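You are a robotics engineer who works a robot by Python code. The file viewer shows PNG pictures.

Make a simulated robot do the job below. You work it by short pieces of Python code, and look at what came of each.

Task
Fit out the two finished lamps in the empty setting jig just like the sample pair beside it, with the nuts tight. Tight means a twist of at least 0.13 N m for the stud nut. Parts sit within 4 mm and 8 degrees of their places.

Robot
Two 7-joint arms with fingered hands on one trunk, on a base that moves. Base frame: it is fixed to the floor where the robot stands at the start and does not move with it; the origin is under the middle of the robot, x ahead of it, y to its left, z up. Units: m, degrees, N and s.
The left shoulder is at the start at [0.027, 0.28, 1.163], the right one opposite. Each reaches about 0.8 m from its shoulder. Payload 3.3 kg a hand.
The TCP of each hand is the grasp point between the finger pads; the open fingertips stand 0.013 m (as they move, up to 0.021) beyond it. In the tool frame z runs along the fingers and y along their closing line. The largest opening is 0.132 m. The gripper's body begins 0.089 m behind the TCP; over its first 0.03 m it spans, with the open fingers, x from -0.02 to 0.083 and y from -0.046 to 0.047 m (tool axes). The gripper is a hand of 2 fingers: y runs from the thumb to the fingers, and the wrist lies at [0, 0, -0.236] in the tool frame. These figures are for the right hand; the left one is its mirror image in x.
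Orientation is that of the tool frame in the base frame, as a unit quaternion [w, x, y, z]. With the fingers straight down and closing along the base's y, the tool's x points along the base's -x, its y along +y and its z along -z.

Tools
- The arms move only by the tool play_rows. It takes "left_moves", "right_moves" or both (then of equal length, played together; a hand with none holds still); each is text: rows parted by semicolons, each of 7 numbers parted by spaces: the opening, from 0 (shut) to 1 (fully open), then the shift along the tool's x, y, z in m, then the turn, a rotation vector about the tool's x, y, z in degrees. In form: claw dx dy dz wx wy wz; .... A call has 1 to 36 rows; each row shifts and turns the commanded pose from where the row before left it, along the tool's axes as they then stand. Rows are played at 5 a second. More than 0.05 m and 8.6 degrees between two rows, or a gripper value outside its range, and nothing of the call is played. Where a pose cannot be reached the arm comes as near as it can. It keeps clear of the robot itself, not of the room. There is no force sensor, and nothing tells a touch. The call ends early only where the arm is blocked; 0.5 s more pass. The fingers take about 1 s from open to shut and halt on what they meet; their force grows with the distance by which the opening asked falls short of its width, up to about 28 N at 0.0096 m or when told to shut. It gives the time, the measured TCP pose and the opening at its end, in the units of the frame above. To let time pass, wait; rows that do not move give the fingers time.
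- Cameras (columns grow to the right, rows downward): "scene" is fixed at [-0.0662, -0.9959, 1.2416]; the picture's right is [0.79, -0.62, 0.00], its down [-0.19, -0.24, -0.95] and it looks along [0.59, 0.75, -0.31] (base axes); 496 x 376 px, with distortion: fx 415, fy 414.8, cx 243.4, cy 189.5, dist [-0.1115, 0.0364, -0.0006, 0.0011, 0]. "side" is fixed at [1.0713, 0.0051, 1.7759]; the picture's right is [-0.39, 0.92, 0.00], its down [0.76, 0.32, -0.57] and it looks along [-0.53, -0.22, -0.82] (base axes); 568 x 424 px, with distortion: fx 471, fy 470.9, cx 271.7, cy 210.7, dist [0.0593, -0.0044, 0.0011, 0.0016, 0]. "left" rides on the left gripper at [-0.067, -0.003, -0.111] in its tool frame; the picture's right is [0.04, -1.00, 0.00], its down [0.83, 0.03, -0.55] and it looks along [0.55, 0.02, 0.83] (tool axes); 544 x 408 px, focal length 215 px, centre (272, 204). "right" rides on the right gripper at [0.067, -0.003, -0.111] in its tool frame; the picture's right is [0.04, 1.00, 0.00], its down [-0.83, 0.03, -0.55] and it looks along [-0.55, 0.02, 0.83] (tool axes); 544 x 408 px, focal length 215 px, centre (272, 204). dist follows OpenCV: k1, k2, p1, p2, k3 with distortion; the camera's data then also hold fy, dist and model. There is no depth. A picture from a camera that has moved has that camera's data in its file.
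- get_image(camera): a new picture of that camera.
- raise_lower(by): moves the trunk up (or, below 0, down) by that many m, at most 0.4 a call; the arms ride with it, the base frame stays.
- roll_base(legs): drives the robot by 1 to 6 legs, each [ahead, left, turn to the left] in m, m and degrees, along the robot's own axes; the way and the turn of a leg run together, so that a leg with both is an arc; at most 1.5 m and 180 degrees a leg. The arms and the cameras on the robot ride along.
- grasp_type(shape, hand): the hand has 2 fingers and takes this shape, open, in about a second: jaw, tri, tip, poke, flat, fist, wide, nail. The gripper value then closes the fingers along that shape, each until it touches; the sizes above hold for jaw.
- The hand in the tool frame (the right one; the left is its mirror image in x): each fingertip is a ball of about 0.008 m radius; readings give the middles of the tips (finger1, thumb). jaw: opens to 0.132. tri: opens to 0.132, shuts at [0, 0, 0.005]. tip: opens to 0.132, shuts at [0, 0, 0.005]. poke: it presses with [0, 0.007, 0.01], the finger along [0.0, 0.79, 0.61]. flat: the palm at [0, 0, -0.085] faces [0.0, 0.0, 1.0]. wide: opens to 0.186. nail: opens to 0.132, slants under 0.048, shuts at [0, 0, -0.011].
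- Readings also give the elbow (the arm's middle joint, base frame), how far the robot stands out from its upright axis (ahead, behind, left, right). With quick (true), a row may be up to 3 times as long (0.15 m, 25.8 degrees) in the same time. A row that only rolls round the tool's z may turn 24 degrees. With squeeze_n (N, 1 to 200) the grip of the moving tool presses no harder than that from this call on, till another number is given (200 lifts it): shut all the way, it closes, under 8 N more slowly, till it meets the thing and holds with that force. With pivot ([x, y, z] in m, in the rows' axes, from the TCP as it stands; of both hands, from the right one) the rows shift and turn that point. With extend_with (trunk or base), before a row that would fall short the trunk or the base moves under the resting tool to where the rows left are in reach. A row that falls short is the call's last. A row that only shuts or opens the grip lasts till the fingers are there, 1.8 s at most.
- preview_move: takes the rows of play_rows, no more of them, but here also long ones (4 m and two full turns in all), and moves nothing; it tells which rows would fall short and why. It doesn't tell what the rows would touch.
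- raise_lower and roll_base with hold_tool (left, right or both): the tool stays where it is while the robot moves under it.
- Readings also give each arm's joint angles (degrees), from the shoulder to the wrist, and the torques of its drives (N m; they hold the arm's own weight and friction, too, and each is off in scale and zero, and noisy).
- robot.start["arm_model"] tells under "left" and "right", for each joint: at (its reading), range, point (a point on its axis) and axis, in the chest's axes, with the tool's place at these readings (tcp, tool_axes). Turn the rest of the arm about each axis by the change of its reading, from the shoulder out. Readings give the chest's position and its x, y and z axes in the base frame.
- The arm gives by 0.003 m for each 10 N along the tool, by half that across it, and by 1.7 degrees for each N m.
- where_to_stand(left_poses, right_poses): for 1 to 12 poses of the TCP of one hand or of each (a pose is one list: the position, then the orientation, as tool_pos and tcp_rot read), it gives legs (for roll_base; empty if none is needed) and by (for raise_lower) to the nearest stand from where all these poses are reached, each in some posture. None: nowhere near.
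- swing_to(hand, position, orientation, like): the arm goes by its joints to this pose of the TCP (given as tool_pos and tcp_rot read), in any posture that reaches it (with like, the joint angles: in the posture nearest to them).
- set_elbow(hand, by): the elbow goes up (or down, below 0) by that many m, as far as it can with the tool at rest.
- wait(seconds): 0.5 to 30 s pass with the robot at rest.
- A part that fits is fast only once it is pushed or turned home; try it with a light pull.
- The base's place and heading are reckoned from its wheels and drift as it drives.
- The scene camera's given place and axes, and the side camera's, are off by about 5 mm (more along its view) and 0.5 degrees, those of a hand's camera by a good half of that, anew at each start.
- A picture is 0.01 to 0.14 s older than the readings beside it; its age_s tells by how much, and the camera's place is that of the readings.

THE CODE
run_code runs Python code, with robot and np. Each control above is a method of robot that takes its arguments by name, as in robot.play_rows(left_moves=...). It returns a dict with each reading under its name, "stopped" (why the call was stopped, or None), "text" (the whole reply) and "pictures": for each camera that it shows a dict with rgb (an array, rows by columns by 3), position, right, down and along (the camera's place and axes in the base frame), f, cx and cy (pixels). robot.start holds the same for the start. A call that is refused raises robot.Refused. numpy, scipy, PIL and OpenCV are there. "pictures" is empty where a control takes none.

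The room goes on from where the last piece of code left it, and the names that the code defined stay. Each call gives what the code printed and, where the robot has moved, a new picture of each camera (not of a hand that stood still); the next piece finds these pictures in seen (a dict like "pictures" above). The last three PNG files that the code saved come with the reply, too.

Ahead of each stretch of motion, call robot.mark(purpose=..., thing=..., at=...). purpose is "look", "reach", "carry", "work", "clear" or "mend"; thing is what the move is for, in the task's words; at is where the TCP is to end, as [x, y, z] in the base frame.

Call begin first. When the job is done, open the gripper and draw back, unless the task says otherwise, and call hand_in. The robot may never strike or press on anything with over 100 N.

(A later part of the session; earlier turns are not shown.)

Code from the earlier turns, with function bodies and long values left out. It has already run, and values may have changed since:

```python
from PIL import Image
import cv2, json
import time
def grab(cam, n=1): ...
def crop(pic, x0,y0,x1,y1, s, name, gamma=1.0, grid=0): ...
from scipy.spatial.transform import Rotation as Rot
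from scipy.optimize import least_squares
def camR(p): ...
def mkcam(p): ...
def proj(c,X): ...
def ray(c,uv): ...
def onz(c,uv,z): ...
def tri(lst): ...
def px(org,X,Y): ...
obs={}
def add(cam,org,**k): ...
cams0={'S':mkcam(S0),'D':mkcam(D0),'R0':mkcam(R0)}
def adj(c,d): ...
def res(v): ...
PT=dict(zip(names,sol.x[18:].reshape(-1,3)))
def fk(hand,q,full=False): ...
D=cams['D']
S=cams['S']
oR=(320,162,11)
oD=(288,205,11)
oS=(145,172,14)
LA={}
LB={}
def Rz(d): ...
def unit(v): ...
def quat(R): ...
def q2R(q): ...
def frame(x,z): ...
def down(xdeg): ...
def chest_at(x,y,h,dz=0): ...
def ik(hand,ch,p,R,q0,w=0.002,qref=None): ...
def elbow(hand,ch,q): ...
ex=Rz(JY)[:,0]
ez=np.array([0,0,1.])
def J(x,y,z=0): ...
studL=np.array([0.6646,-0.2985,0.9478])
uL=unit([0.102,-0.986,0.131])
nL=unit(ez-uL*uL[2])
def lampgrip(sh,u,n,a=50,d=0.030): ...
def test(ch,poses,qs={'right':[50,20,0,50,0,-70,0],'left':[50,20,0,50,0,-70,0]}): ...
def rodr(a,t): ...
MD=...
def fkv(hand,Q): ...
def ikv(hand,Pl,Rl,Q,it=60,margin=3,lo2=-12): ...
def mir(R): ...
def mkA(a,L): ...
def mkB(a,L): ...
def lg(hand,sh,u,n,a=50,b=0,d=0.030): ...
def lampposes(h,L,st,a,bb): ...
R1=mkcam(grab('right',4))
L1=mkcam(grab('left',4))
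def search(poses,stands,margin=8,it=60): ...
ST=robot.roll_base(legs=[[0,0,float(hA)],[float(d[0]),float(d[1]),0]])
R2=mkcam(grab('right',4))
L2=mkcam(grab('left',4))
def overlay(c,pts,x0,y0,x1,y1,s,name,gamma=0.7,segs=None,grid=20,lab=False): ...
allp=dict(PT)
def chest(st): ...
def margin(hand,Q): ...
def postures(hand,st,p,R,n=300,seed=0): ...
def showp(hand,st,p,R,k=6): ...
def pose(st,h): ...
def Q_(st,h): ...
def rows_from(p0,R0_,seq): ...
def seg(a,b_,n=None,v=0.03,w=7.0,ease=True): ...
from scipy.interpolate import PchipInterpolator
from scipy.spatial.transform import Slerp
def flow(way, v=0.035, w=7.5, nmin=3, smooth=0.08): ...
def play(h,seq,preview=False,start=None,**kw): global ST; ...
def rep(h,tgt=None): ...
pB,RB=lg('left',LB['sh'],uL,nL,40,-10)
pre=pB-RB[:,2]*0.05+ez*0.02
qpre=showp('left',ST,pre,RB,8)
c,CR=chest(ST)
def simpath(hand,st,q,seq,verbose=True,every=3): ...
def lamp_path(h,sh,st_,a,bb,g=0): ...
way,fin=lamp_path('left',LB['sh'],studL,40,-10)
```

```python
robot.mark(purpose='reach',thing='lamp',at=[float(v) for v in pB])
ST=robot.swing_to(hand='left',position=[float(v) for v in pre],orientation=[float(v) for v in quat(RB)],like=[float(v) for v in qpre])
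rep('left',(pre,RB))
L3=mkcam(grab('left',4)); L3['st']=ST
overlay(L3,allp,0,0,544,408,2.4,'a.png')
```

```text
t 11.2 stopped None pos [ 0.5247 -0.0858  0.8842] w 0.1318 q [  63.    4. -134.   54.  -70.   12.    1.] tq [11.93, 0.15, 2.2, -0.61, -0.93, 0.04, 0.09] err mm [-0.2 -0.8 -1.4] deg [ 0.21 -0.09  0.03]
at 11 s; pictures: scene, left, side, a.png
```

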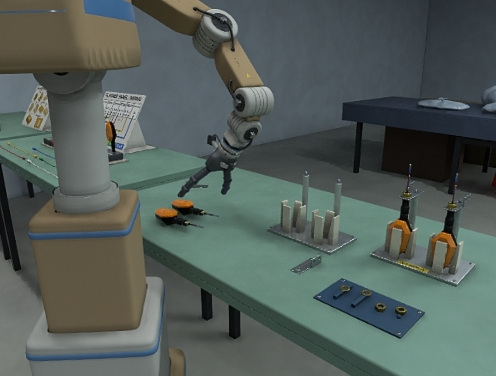

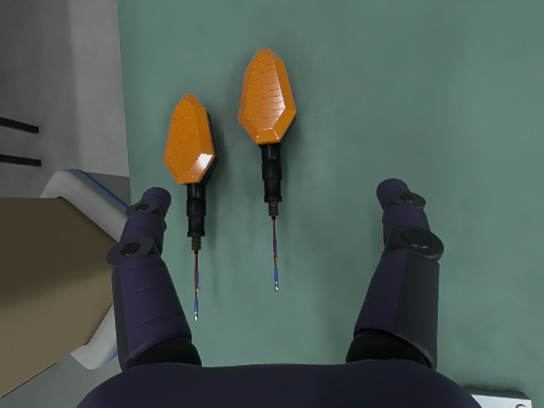

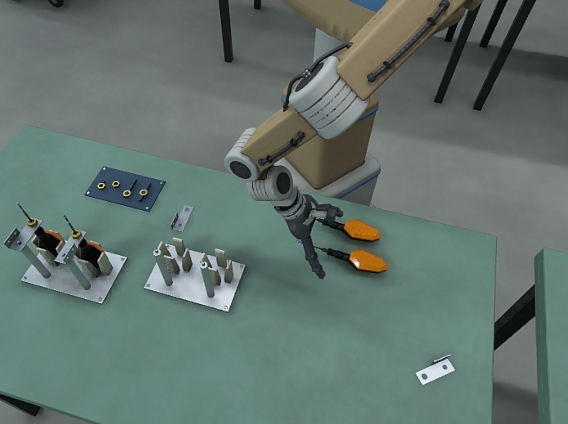

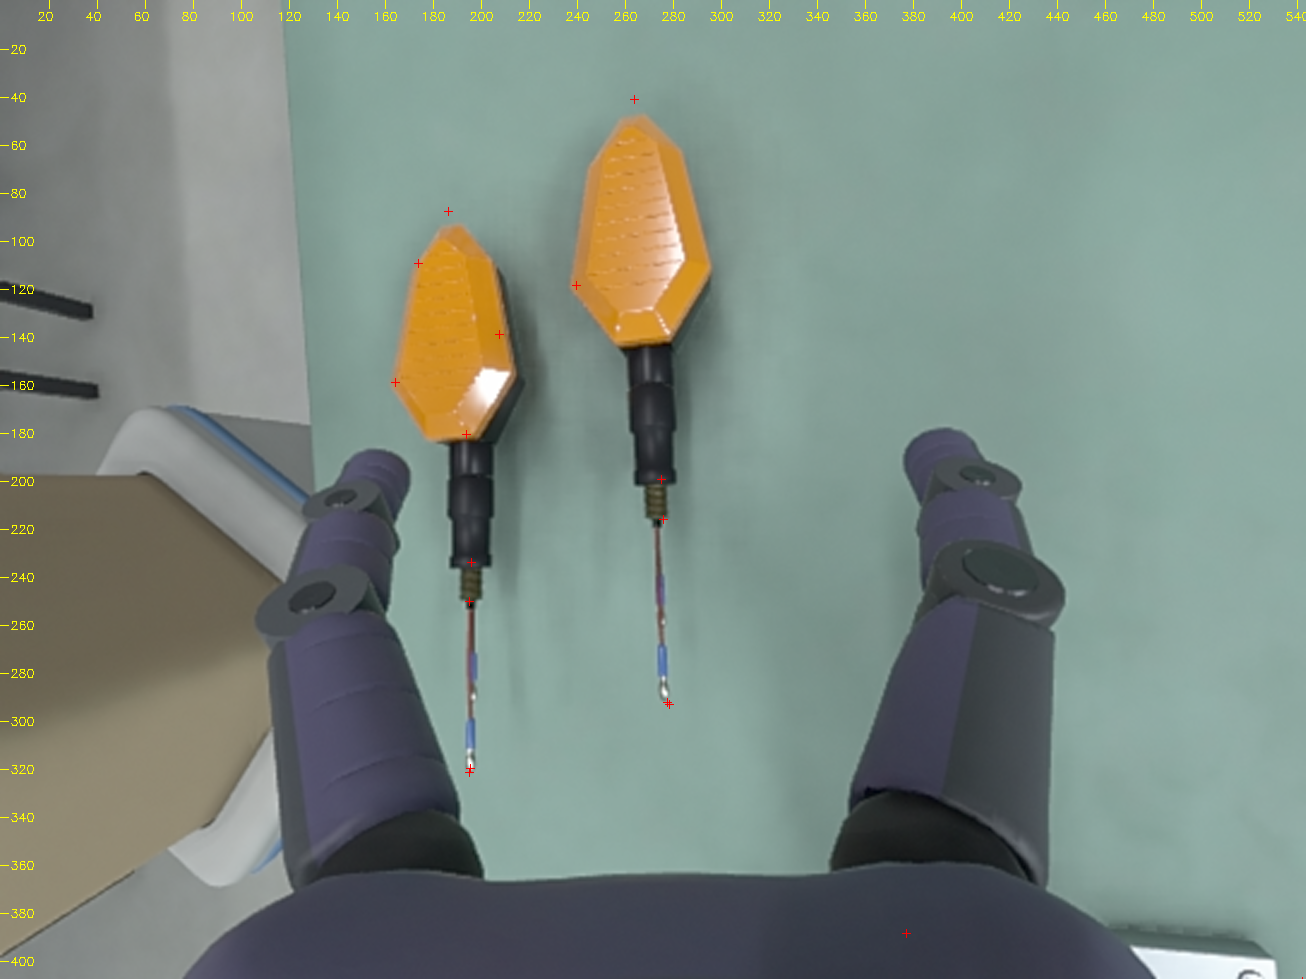

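```python
def tips(st,h):
    p,R=pose(st,h); return [p+R@np.array(t) for t in st[h+'_fingertips']]
S3=dict(S); S3['rgb']=grab('scene',3)['rgb']; D3=dict(D); D3['rgb']=grab('side',3)['rgb']
overlay(L3,[],150,135,310,330,6,'a.png',0.6,grid=10)
a=overlay(S3,tips(ST,'left'),170,125,250,205,8,None,0.6,grid=10); b_=overlay(D3,tips(ST,'left'),270,205,350,285,8,None,0.6,grid=10)
Image.fromarray(np.hstack([a,b_])).save('b.png')
def circ(X,r,n,k=24):
    n=unit(n); a=unit(np.cross(n,[0.3,0.5,0.81])); b_=np.cross(n,a); t=np.linspace(0,2*np.pi,k+1)
    return X+r*(np.cos(t)[:,None]*a+np.sin(t)[:,None]*b_)
tp=tips(ST,'left'); sg=[circ(t,0.008,t-L3['pos']) for t in tp]
a=overlay(L3,tp,120,170,185,235,10,None,0.5,sg,grid=10); b_=overlay(L3,tp,365,165,430,230,10,None,0.5,sg,grid=10)
Image.fromarray(np.hstack([a,b_])).save('c.png')
```

```text
at 11 s; pictures: a.png, b.png, c.png
```

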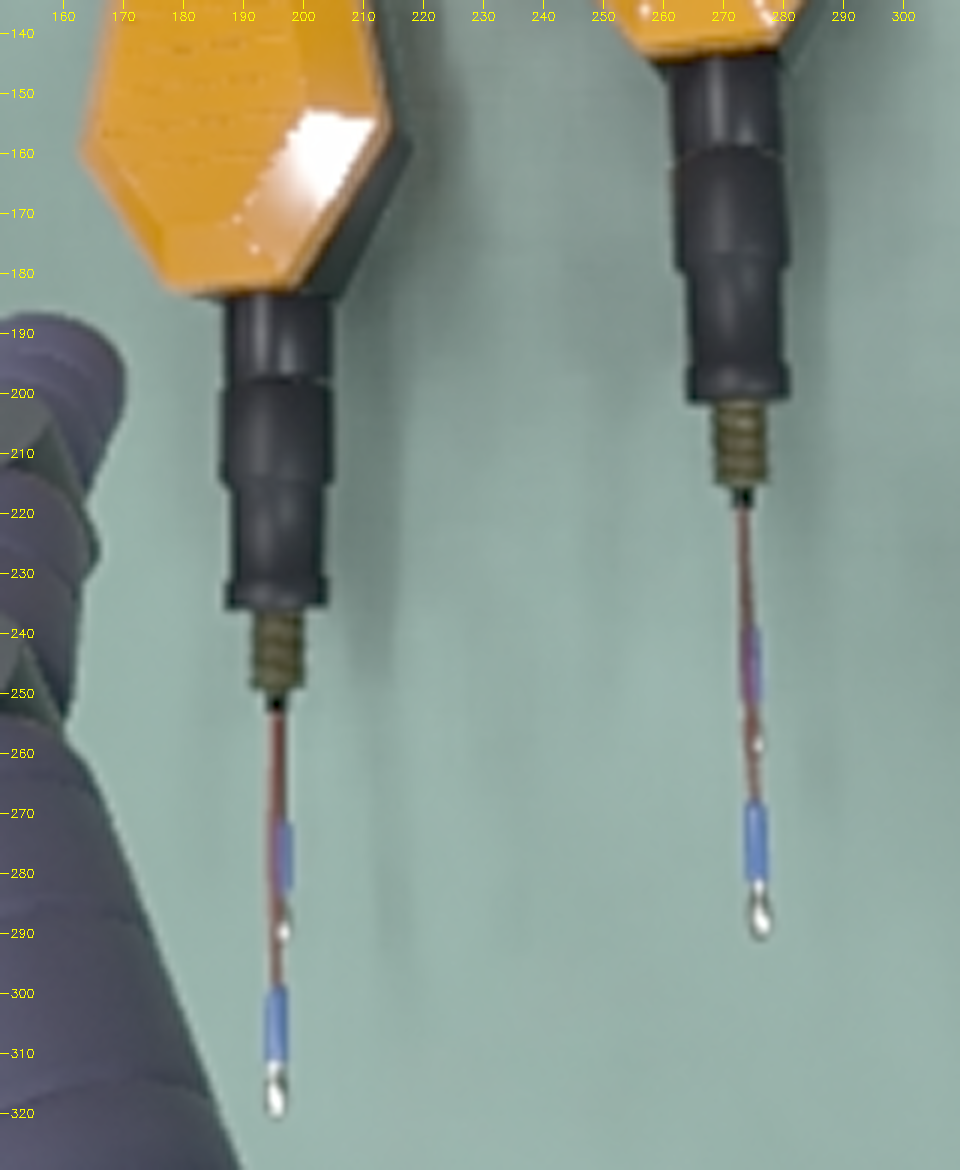

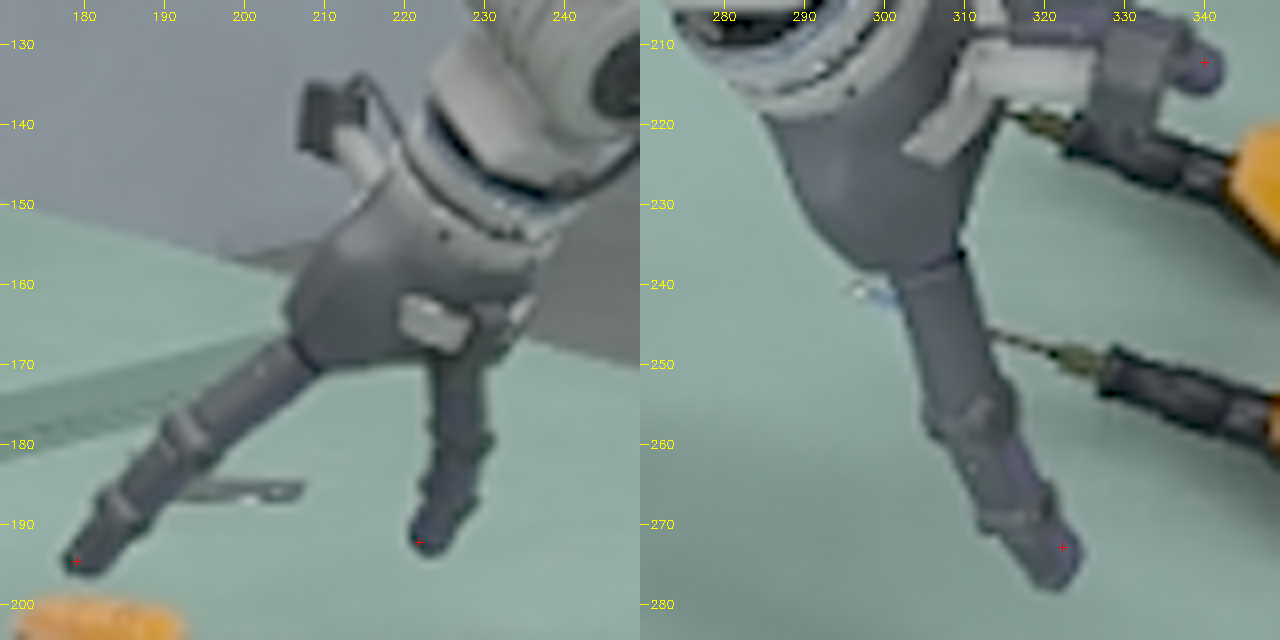

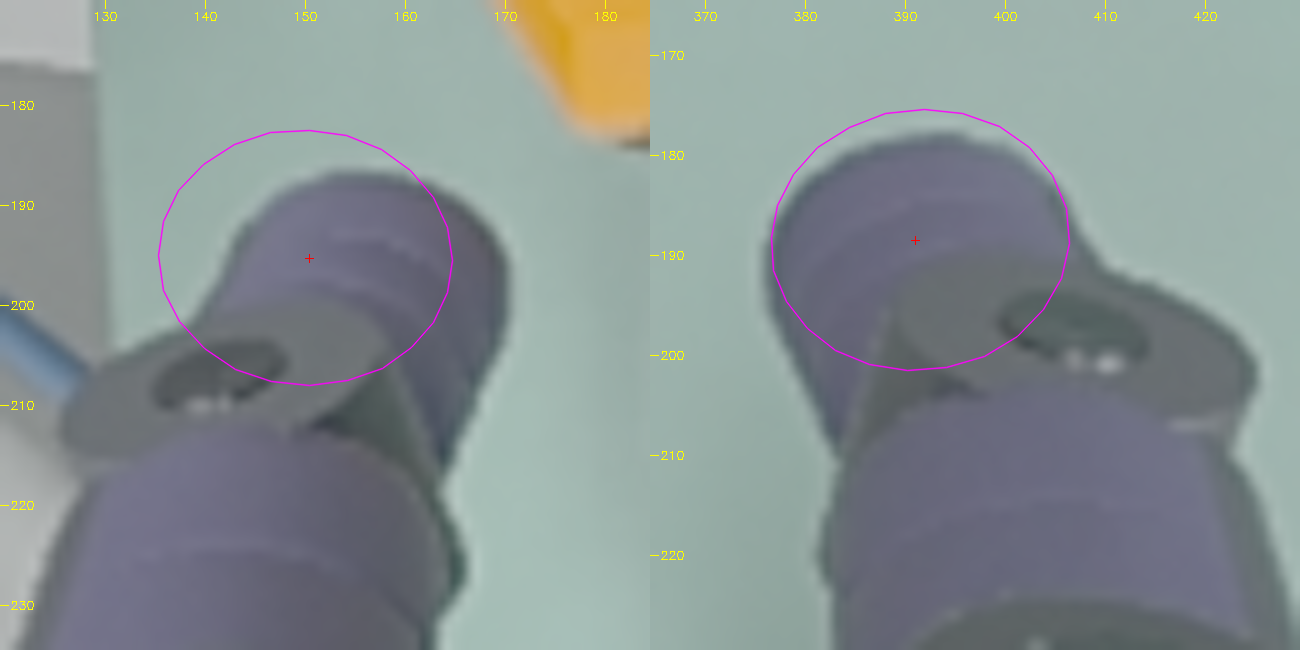

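```python
overlay(R1,[],150,128,345,255,6.5,'a.png',0.7,grid=10)
tp=tips(robot.start,'right'); c=cams0['R0']; sg=[circ(t,0.008,t-c['pos']) for t in tp]
a=overlay(c,tp,112,165,177,230,10,None,0.5,sg,grid=10); b_=overlay(c,tp,360,175,425,240,10,None,0.5,sg,grid=10)
R2t=np.hstack([a,b_]); 
c2=dict(c); c2['rgb']=R1['rgb']
a=overlay(c2,tp,112,165,177,230,10,None,0.5,sg,grid=10); b_=overlay(c2,tp,360,175,425,240,10,None,0.5,sg,grid=10)
Image.fromarray(np.hstack([a,b_])).save('b.png')
print([proj(c,t) for t in tp],[proj(L3,t) for t in tips(ST,'left')])
```

```text
[array([[391.6504, 195.3972]]), array([[151.4817, 185.4088]])] [array([[150.8997, 195.7585]]), array([[391.5355, 189.0088]])]
at 11 s; pictures: a.png, b.png
```

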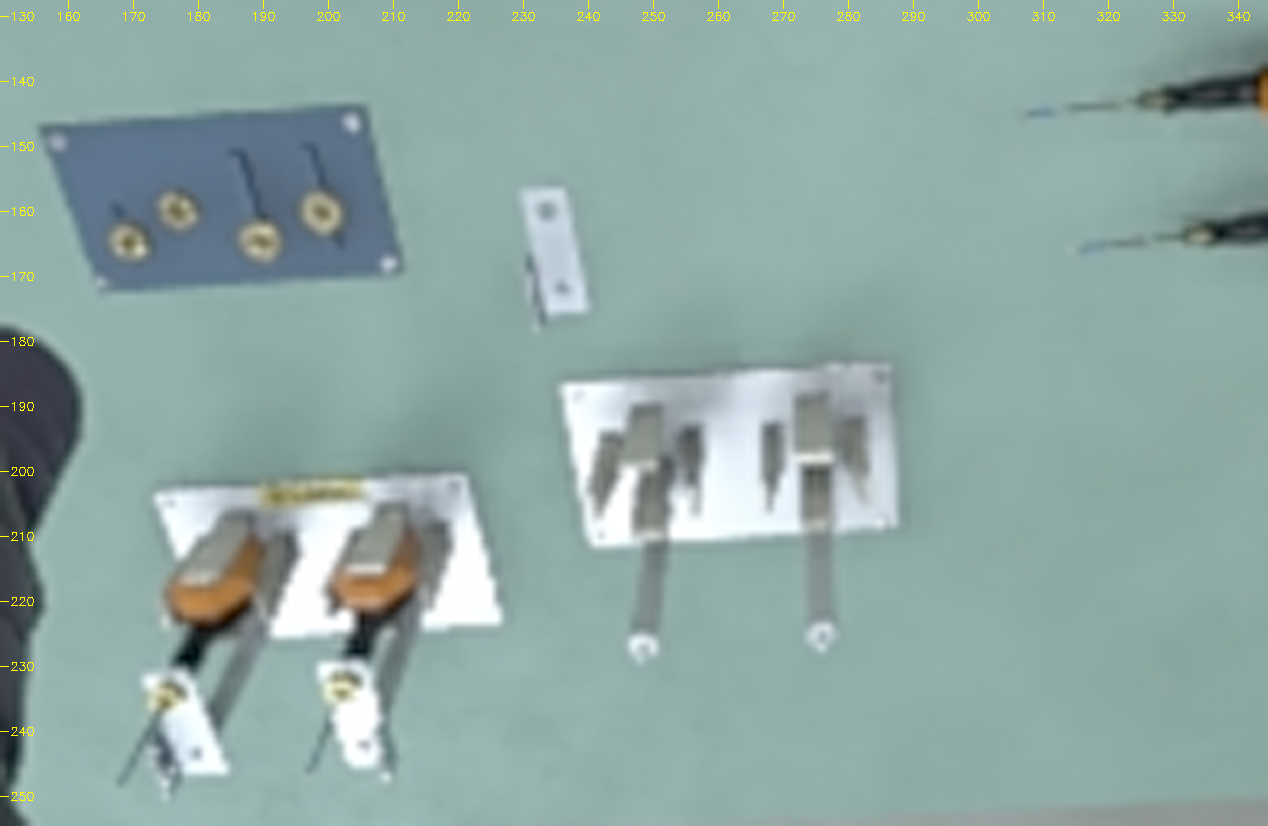

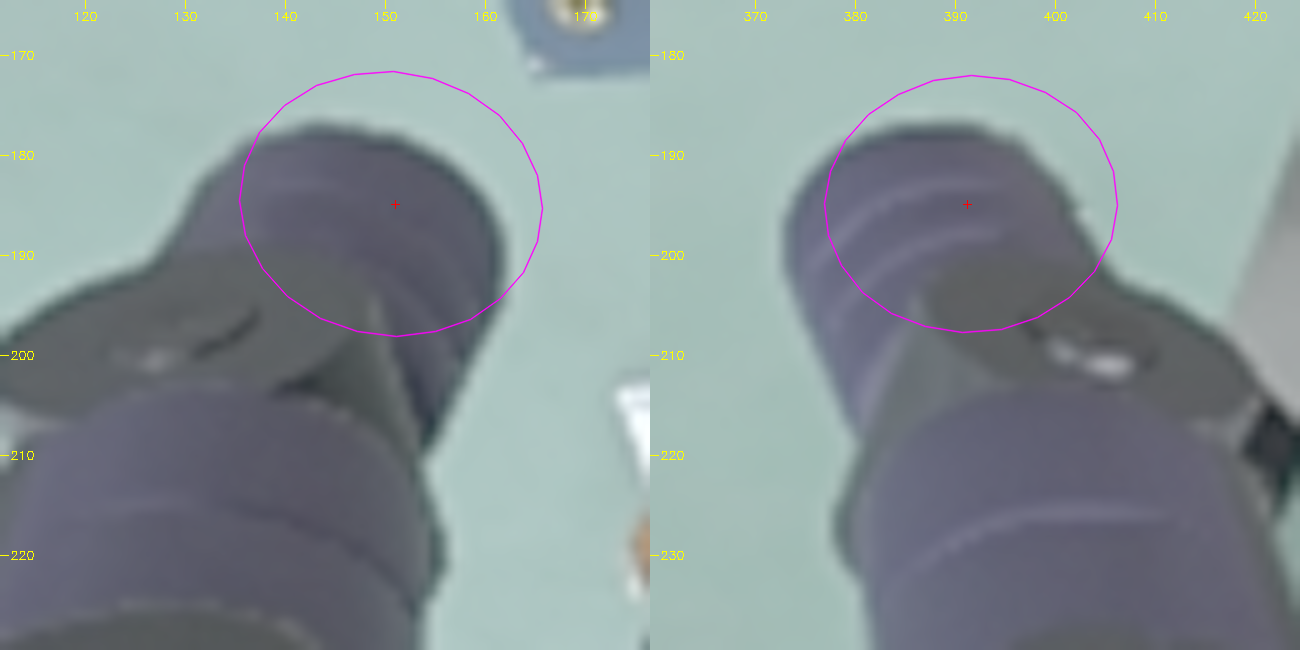

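```python
VIEWS={'S':dict(c=cams0['S'],kind='S',stand=0),'D':dict(c=cams0['D'],kind='D',stand=0),'R0':dict(c=cams0['R0'],kind='right',stand=0),'R1':dict(c=R1,kind='right',stand=0),
 'L1':dict(c=L1,kind='left',stand=0),'R2':dict(c=R2,kind='right',stand=1),'L2':dict(c=L2,kind='left',stand=1),'L3':dict(c=L3,kind='left',stand=1)}
for k in ('tipA','tipB'): obs.pop(k,None)
add('R0',oR,Atip=(52,282),Aend=(355,243),Ash=(422,234),Btip=(150,579),Bend=(432,541),Bsh=(492,532))
add('D',oD,Atip=(60,74),Aend=(328,161),Ash=(393,184),Btip=(88,394),Bend=(375,488),Bsh=(440,510))
add('S',oS,Atip=(828,777),Aend=(620,716),Ash=(572,712),Btip=(1047,623),Bend=(842,573),Bsh=(797,568))
add('L3',(150,135,6),Ash=(277,608),Aend=(277,690),Atip=(275,1118),Bsh=(738,402),Bend=(741,487),Btip=(761,940))
add('L1',(200,0,6),Ash=(685,118),Aend=(722,113),Atip=(880,79))
add('L2',(130,0,6),j_np=(357,281),bR_big=(829,163),bR_small=(753,54),t_np=(1086,111),Lf=(341,124),Atip=(504,677),Btip=(345,590))
add('R2',(280,110,7),t_nm=(67,400),t_np=(341,223),t_fp=(416,352),t_fm=(151,514),W1=(344,331),W2=(290,394),N1=(201,408),N2=(165,461),bR_big=(571,203),bR_small=(612,278),j_nm=(640,380),j_np=(1039,153),postL=(1160,479),postR=(931,592),snutL=(603,784),snutR=(423,871),s_np=(560,530))
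add('R1',(150,128,6.5),t_nm=(58,141),t_np=(352,123),t_fp=(389,264),t_fm=(101,283),W1=(322,212),W2=(261,241),N1=(177,210),N2=(129,243),bR_big=(547,210),bR_small=(562,288),j_nm=(560,383),j_np=(893,364),j_fp=(898,525),j_fm=(591,548),postL=(821,636),postR=(643,647),Lf=(814,457),snutL=(342,689),snutR=(166,697),s_np=(467,474))
# fingertips: (hand, point in the camera's nominal frame, pixel)
FT=[]
for t,uv in zip(tips(ST,'left'),[(156.0,199.3),(391,191.3)]): FT.append(('left',(t-L3['pos'])@L3['R'],np.array(uv)))
for t,uv in zip(tips(robot.start,'right'),[(387.3,200),(147.3,190.3)]): FT.append(('right',(t-cams0['R0']['pos'])@cams0['R0']['R'],np.array(uv)))
STAND0={1:np.array([0.16,-0.22,0]),2:np.array([0.16,-0.22,0])}
def toW(stand,o,p,R=None):
    if stand==0: return (p,R) if R is not None else p
    Q=Rot.from_rotvec([0,0,o[2]]).as_matrix(); c=STAND0[stand]; pw=Q@(p-c)+c+np.array([o[0],o[1],0])
    return (pw,Q@R) if R is not None else pw
CAL={}; EXTRA=[]
from scipy.sparse import lil_matrix
def BA(show=None,sp=0.45):
    global CAL,PT,CAMS
    vs=[v for v in VIEWS if any(v in o for o in obs.values())]; hv=[v for v in vs if VIEWS[v]['kind'] in('left','right')]
    blocks=[('S',6),('D',6),('left',6),('right',6),('st1',3),('st2',3),('tipoff',1)]+[('v'+v,6) for v in hv]
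    nm=[n for n in obs if len(obs[n])>1]
    idx={}; k=0
    for b_,n in blocks: idx[b_]=slice(k,k+n); k+=n
    K=k; pi={n:i for i,n in enumerate(nm)}
    x0=np.zeros(K+3*len(nm))
    for b_ in idx:
        if b_ in CAL: x0[idx[b_]]=CAL[b_]
    def getc(x,v):
        V=VIEWS[v]; c=V['c']
        if V['kind'] in('S','D'): return adj(c,x[idx[V['kind']]])
        c=adj(c,x[idx[V['kind']]]+x[idx['v'+v]])
        if V['stand']: c['pos'],c['R']=toW(V['stand'],x[idx['st%d'%V['stand']]],c['pos'],c['R'])
        return c
    for n in nm: x0[K+3*pi[n]:K+3*pi[n]+3]=PT[n] if n in PT else tri([(getc(x0,v),uv) for v,uv in obs[n].items()])[0]
    per={v:([pi[n] for n in nm if v in obs[n]],np.array([obs[n][v] for n in nm if v in obs[n]])) for v in vs}
    rd=np.radians
    sg={'S':np.r_[.003,.003,.006,[rd(.35)]*3],'D':np.r_[.003,.003,.006,[rd(.35)]*3],'left':np.r_[.002,.002,.003,[rd(.25)]*3],'right':np.r_[.002,.002,.003,[rd(.25)]*3],'st1':np.r_[.006,.006,rd(.6)],'st2':np.r_[.008,.008,rd(1)],'tipoff':np.r_[2.0]}
    for v in hv: sg['v'+v]=np.r_[[.0005]*3,[rd(.12)]*3]
    sv=np.concatenate([sg[b_] for b_,n in blocks])
    def f(x):
        X=x[K:].reshape(-1,3); r=[]
        for v in vs:
            if len(per[v][0]): r.append(((proj(getc(x,v),X[per[v][0]])-per[v][1])/sp).ravel())
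        for h,q,uv in FT:
            d=x[idx[h]]; qq=Rot.from_rotvec(d[3:]).as_matrix().T@(q-d[:3])
            r.append((214.7*qq[:2]/qq[2]+[272,204+x[idx['tipoff']][0]]-uv)/1.0)
        r.append(x[:K]/sv)
        for fn in EXTRA: r.append(np.atleast_1d(fn(lambda n:X[pi[n]])))
        return np.concatenate(r)
    s=least_squares(f,x0,loss='soft_l1',f_scale=1.5,x_scale=np.r_[sv,np.full(3*len(nm),0.002)],max_nfev=12)
    CAL={b_:s.x[idx[b_]] for b_ in idx}; PT.update(dict(zip(nm,s.x[K:].reshape(-1,3)))); CAMS={v:getc(s.x,v) for v in vs}
    print('cost',round(s.cost,1),'n',len(s.fun))
    for b_ in ('S','D','left','right'): print(b_,(CAL[b_][:3]*1000).round(1),np.degrees(CAL[b_][3:]).round(2))
    for b_ in ('st1','st2'): print(b_,(CAL[b_][:2]*1000).round(1),np.degrees(CAL[b_][2]).round(2))
    print('tipoff',CAL['tipoff'])
    for v in vs:
        if len(per[v][0]):
            e=proj(CAMS[v],s.x[K:].reshape(-1,3)[per[v][0]])-per[v][1]; bad=[(nm[i],ee.round(1).tolist()) for i,ee in zip(per[v][0],e) if np.abs(ee).max()>1.1]
            print(v,'rms',np.sqrt((e**2).mean()).round(2),(np.r_[CAL['v'+v][:3]*1000,np.degrees(CAL['v'+v][3:])].round(2) if v in hv else ''),bad)
    for n in (show or []): print(n,PT[n])
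t0=time.time(); BA(['Ash','Aend','Atip','Bsh','Bend','Btip','postL','postR','pinL','pinR','bR_big','bR_small','W1','Ll','Lr','Lf','Lb']); print(time.time()-t0)
```

```text
cost 70.6 n 387
S [ 2.8 -0.5 -5.7] [ 0.    0.45 -0.23]
D [-0.4 -0.1  4.1] [0.01 0.03 0.13]
left [-0.7 -1.  -3.1] [ 0.35  0.   -0.01]
right [ 1.4 -1.5 -0.9] [ 0.08  0.11 -0.12]
st1 [-0.3  1. ] -0.34
st2 [ 0. -0.] -0.0
tipoff [0.5456]
S rms 0.4  [('Aend', [-1.1, 1.8]), ('Ash', [-0.8, 1.3])]
D rms 0.18  []
R0 rms 0.41 [ 0.    0.07 -0.03 -0.06  0.   -0.03] [('Atip', [-0.1, -1.1]), ('Aend', [-0.6, -1.4]), ('Ash', [-1.1, -1.3])]
R1 rms 0.25 [ 0.02 -0.04  0.01  0.03  0.02  0.01] []
L1 rms 0.42 [-0.   -0.06 -0.05  0.06  0.01 -0.01] []
R2 rms 0.26 [-0.01 -0.04 -0.01  0.03 -0.01 -0.01] []
L2 rms 0.3 [ 0.   -0.02 -0.03  0.02  0.   -0.  ] []
L3 rms 0.2 [ 0.01 -0.01 -0.    0.    0.    0.01] []
Ash [ 0.4407 -0.1258  0.8238]
Aend [ 0.4422 -0.1392  0.8257]
Atip [ 0.4495 -0.2021  0.8351]
Bsh [ 0.5161 -0.0896  0.8275]
Bend [ 0.5175 -0.1022  0.8297]
Btip [ 0.5244 -0.1647  0.8373]
postL [ 0.7119 -0.2935  0.9478]
postR [ 0.7226 -0.3926  0.9476]
pinL [ 0.7124 -0.2929  0.9571]
pinR [ 0.723  -0.3919  0.9577]
bR_big [ 0.527  -0.4553  0.8046]
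bR_small [ 0.5747 -0.4489  0.8051]
W1 [ 0.5284 -0.5783  0.8153]
Ll [ 0.6615 -0.268   0.8806]
Lr [ 0.667  -0.3284  0.8818]
Lf [ 0.6376 -0.3011  0.8809]
Lb [ 0.6852 -0.2956  0.8812]
1.916116714477539
at 11 s; pictures: none, as the robot has not moved
```

```python
STAND=1
def toR(p,R=None):
    o=CAL['st%d'%STAND]; Q=Rot.from_rotvec([0,0,o[2]]).as_matrix(); c=STAND0[STAND]
    pr=Q.T@(np.array(p)-c-np.array([o[0],o[1],0]))+c
    return (pr,Q.T@R) if R is not None else pr
def poseW(st,h): return toW(STAND,CAL['st%d'%STAND],*pose(st,h))
def handcam(h,pic=None,n=4):
    c=mkcam(pic if pic is not None else grab(h,n)); raw=dict(c); c=adj(c,CAL[h]); c['pos'],c['R']=toW(STAND,CAL['st%d'%STAND],c['pos'],c['R']); c['raw']=raw; c['tool']=poseW(ST,h); c['st']=ST; return c
def fixcam(k,n=3):
    c=dict(CAMS[k]); c['rgb']=grab({'S':'scene','D':'side'}[k],n)['rgb']; return c
def playW(h,seq,**kw): return play(h,[(*toR(p,R),g) for p,R,g in seq],**kw)
def cur(h,g): return (*poseW(ST,h),g)
uB=unit(PT['Btip']-PT['Bsh']); nB=unit(ez-uB*uB[2]); print(uB)
pg,Rg=lg('left',PT['Bsh'],uB,nB,40,-10,0.031)
G=0.04/0.132
way=[cur('left',1.0),(pg-Rg[:,2]*0.025,Rg,G+0.05),(pg,Rg,G)]
seq=flow(way,v=0.012)
print(len(seq)); playW('left',seq,preview=True)
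```

```text
[ 0.1088 -0.9858  0.1279]
8
every row is in reach
left fingertips at the last pose, as now bent (base frame): [[0.439, -0.061, 0.834], [0.585, -0.048, 0.808]]
at 11 s; pictures: scene, side
```

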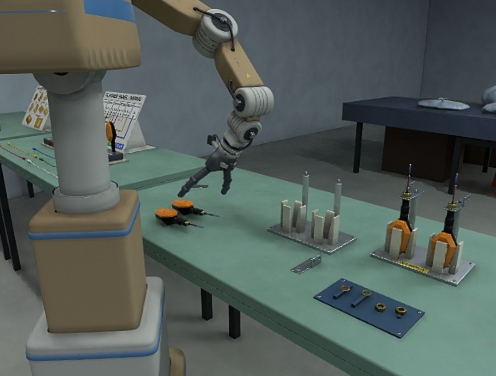

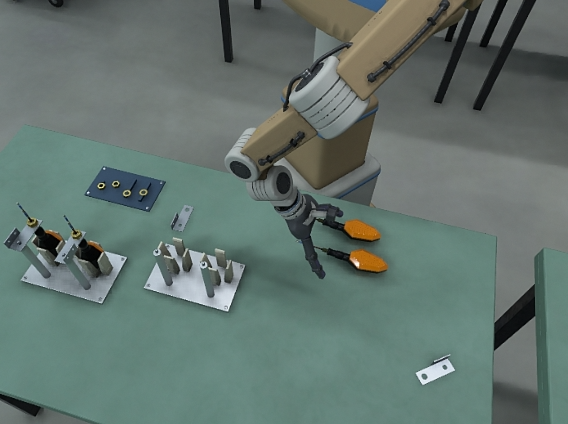

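```python
playW('left',seq)
L4=handcam('left'); print(ST['left_fingertips'])
overlay(L4,{k:PT[k] for k in ('Bsh','Bend','Btip','Ash','Aend','Atip')}|{'tcp':poseW(ST,'left')[0]},100,0,440,408,3,'a.png',0.6)
```

```text
t 14.1 stopped None pos [ 0.5119 -0.0575  0.8252] w 0.0390 q [  49.   -1. -139.   31.  -64.   17.   -7.] tq [10.48, -0.29, 0.84, -1.66, -0.98, 0.07, 0.11] err mm [-0.1  0.4  1.6] deg [ 0.07 -0.09 -0.19]
[[-0.0001, 0.0275, 0.0058], [0.0006, -0.0287, 0.0049]]
at 14 s; pictures: scene, left, side, a.png
```

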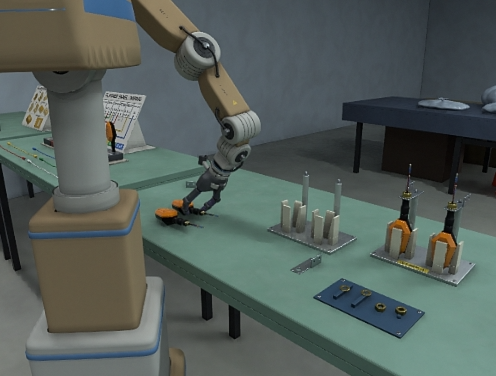

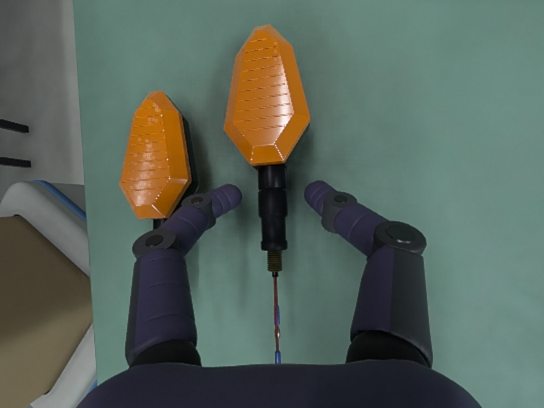

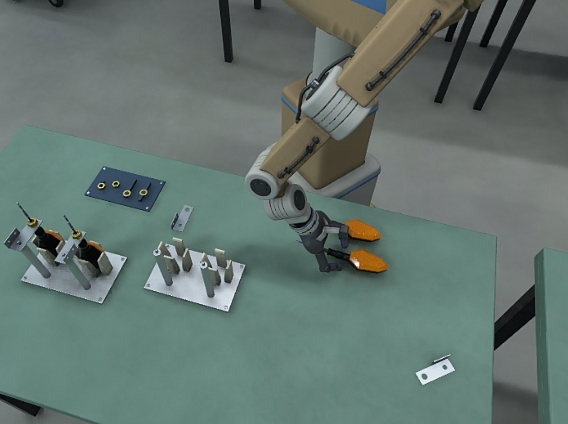

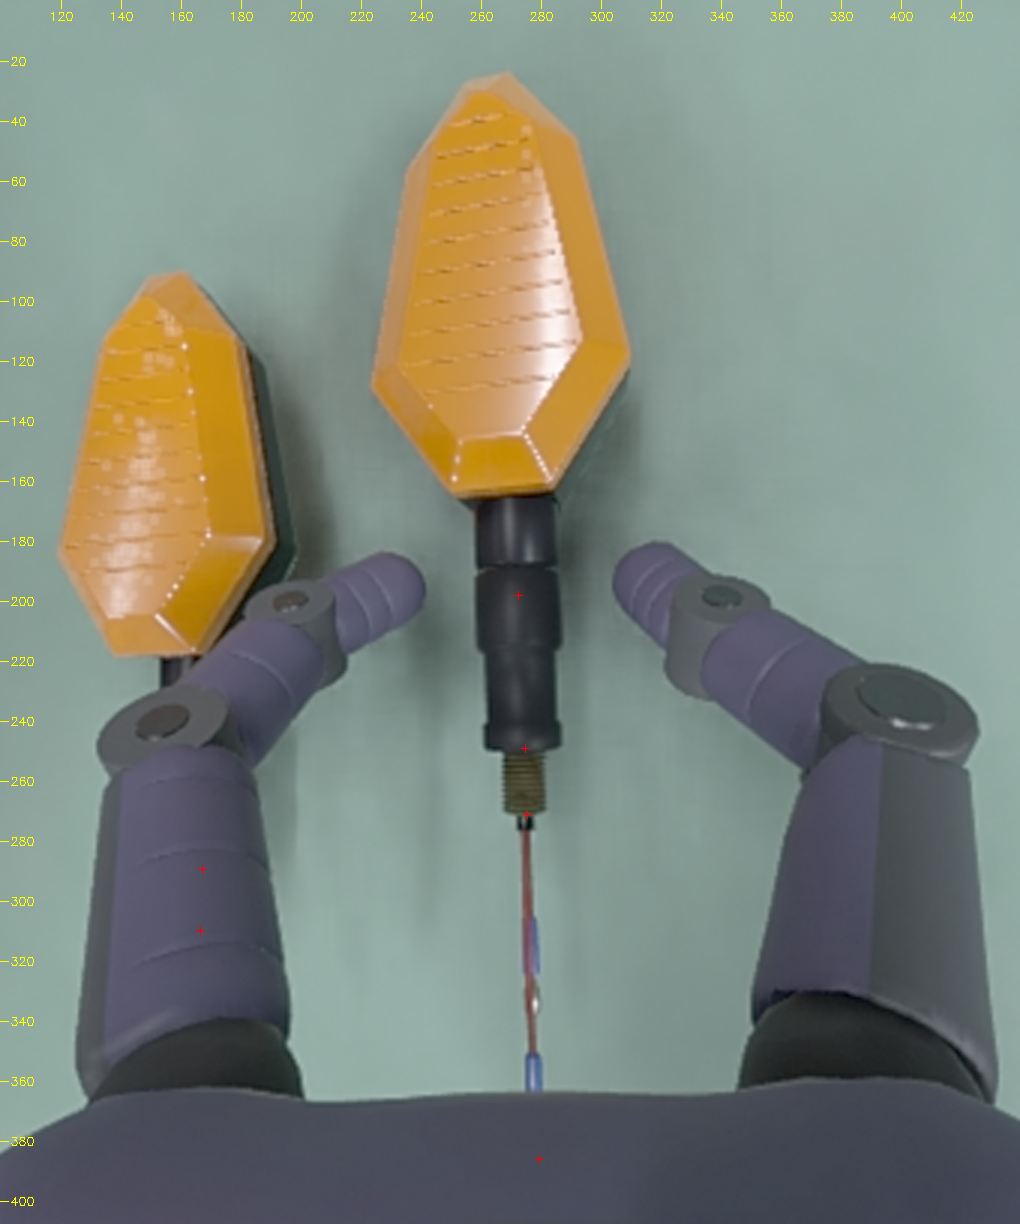

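```python
add('L4',(100,0,3),Bsh=(523,750),Bend=(525,813)); VIEWS['L4']=dict(c=L4['raw'],kind='left',stand=1)
p,R,_=cur('left',0)
playW('left',[(p,R,0)])
print(ST['left_fingertips'])
L5=handcam('left')
pset,Rset=lg('left',studL,ez,-ex,40,-10,0.031)
robot.mark(purpose='carry',thing='lamp',at=[float(v) for v in pset])
playW('left',flow([cur('left',0),(p+ez*0.05,R,0)],v=0.015))
L6=handcam('left'); print(ST['left_fingertips'])
Image.fromarray(np.hstack([crop(L5,190,0,360,408,3,None,0.6,20),crop(L6,190,0,360,408,3,None,0.6,20)])).save('a.png')
```

```text
t 15.8 stopped None pos [ 0.5118 -0.0571  0.8254] w 0.0153 q [  49.   -1. -139.   31.  -64.   17.   -7.] tq [10.3, -0.52, 0.79, -1.71, -0.93, -0.01, 0.04] err mm [-0.1  0.4  0.2] deg [-0.  0.  0.]
[[0.0007, 0.0141, 0.0057], [0.0007, -0.0135, 0.0037]]
t 18.1 stopped None pos [ 0.5105 -0.0573  0.8752] w 0.0153 q [  58.   11. -124.   58.  -73.    1.   -1.] tq [10.82, -0.15, 1.84, -0.45, -0.94, 0.2, 0.03] err mm [-1.4  0.2 -0. ] deg [ 0.  0. -0.]
[[0.0007, 0.0141, 0.0057], [0.0007, -0.0135, 0.0037]]
at 18 s; pictures: scene, left, side, a.png
```

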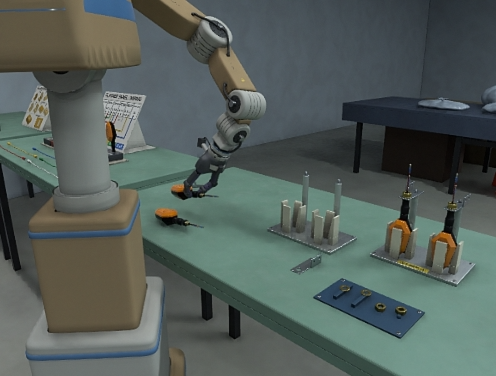

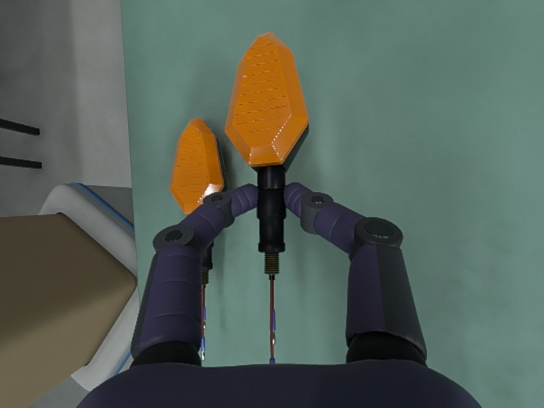

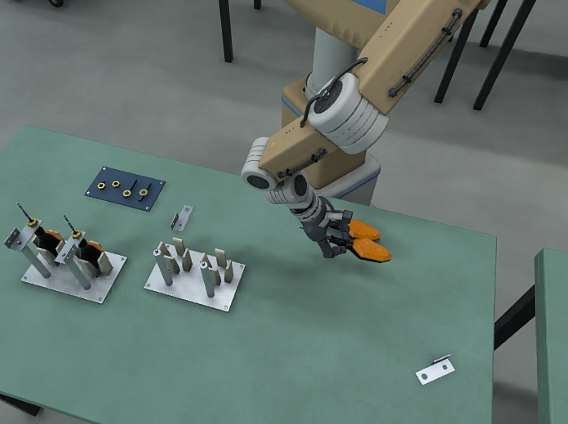

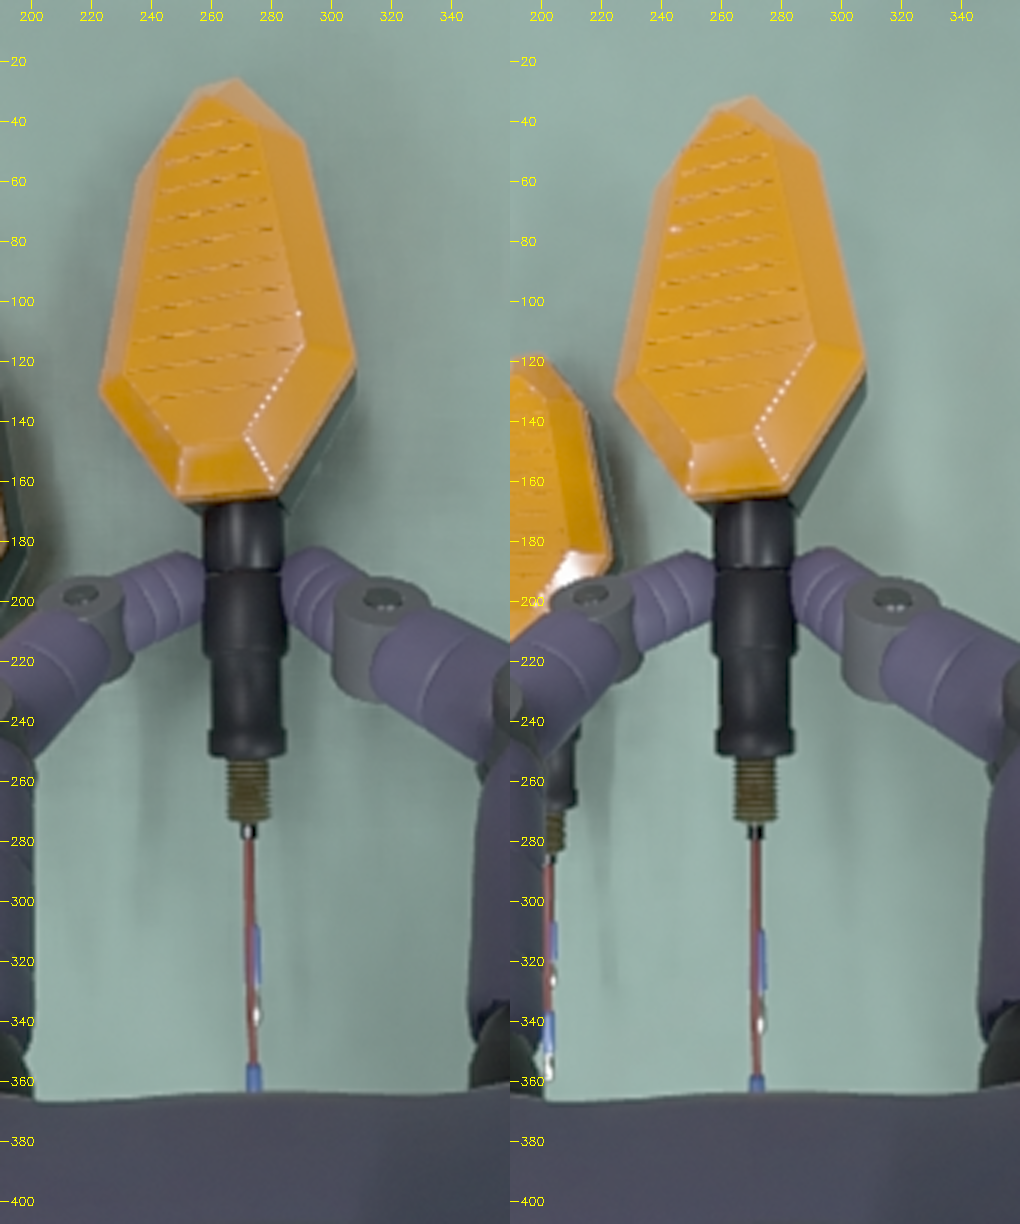

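```python
studL=(PT['Ll']+PT['Lr'])/2; studL[2]=0.9478
studR=(PT['Rl']+PT['Rr'])/2; studR[2]=0.9478
print(studL,studR,PT['postL']-ex*0.048,PT['postR']-ex*0.048)
pset,Rset=lg('left',studL,ez,-ex,43,-12,0.031)
a0=cur('left',0); sl=Slerp([0,1],Rot.from_matrix([a0[1],Rset]))
mid=a0[0]*0.6+pset*0.4; mid[2]=0.99
seq=flow([a0,(mid,sl(0.5).as_matrix(),0),(pset+ez*0.09,Rset,0)],v=0.03,w=7)
tipT=Rg.T@(-uB*0.107)
print(len(seq)); print(np.array([p+R@tipT for p,R,g in seq])[::2].round(3))
r=playW('left',seq,preview=True)
```

```text
[ 0.6642 -0.2982  0.9478] [ 0.6741 -0.3974  0.9478] [ 0.6641 -0.2986  0.9478] [ 0.6748 -0.3976  0.9476]
19
[[ 0.499  0.044  0.866]
 [ 0.499  0.023  0.886]
 [ 0.504 -0.007  0.903]
 [ 0.513 -0.041  0.914]
 [ 0.527 -0.08   0.916]
 [ 0.546 -0.122  0.911]
 [ 0.572 -0.169  0.906]
 [ 0.602 -0.218  0.903]
 [ 0.638 -0.269  0.901]
 [ 0.659 -0.298  0.9  ]]
every row is in reach
left fingertips at the last pose, as now bent (base frame): [[0.67, -0.31, 1.004], [0.671, -0.283, 1.005]]
at 18 s; pictures: scene, side
```

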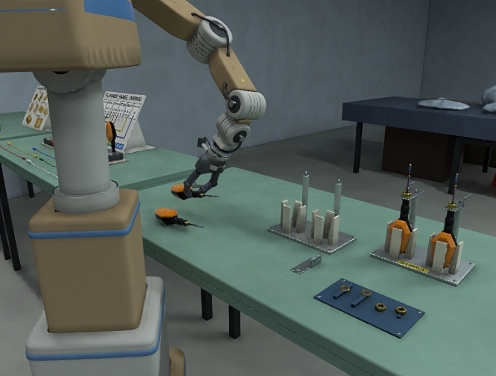

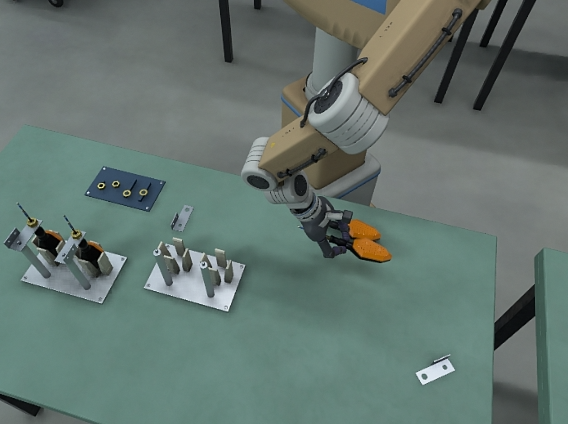

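```python
playW('left',seq)
L7=handcam('left'); S7=fixcam('S'); D7=fixcam('D')
nestp={k:PT[k] for k in PT if k[:1] in 'LRj' or k[:2] in('po','pi')}
overlay(L7,nestp,100,0,480,408,3,'a.png',0.6)
p,R=poseW(ST,'left'); ax=[np.array([p+ez*0.109,p+ez*0.031,p-ez*0.107])]
Image.fromarray(np.hstack([overlay(S7,ax[0],255,90,335,240,7,None,0.6,grid=10),overlay(D7,ax[0],165,170,265,320,7,None,0.6,grid=10)])).save('b.png')
```

```text
t 22.4 stopped None pos [ 0.6652 -0.2948  1.0069] w 0.0153 q [  69.    3. -116.   79.  -78.  -60.  115.] tq [12.41, -0.82, 3.83, 0.3, -0.4, -0.61, 0.02] err mm [0.2 1.4 0.1] deg [-0.08 -0.07  0.33]
at 22 s; pictures: scene, left, side, a.png, b.png
```

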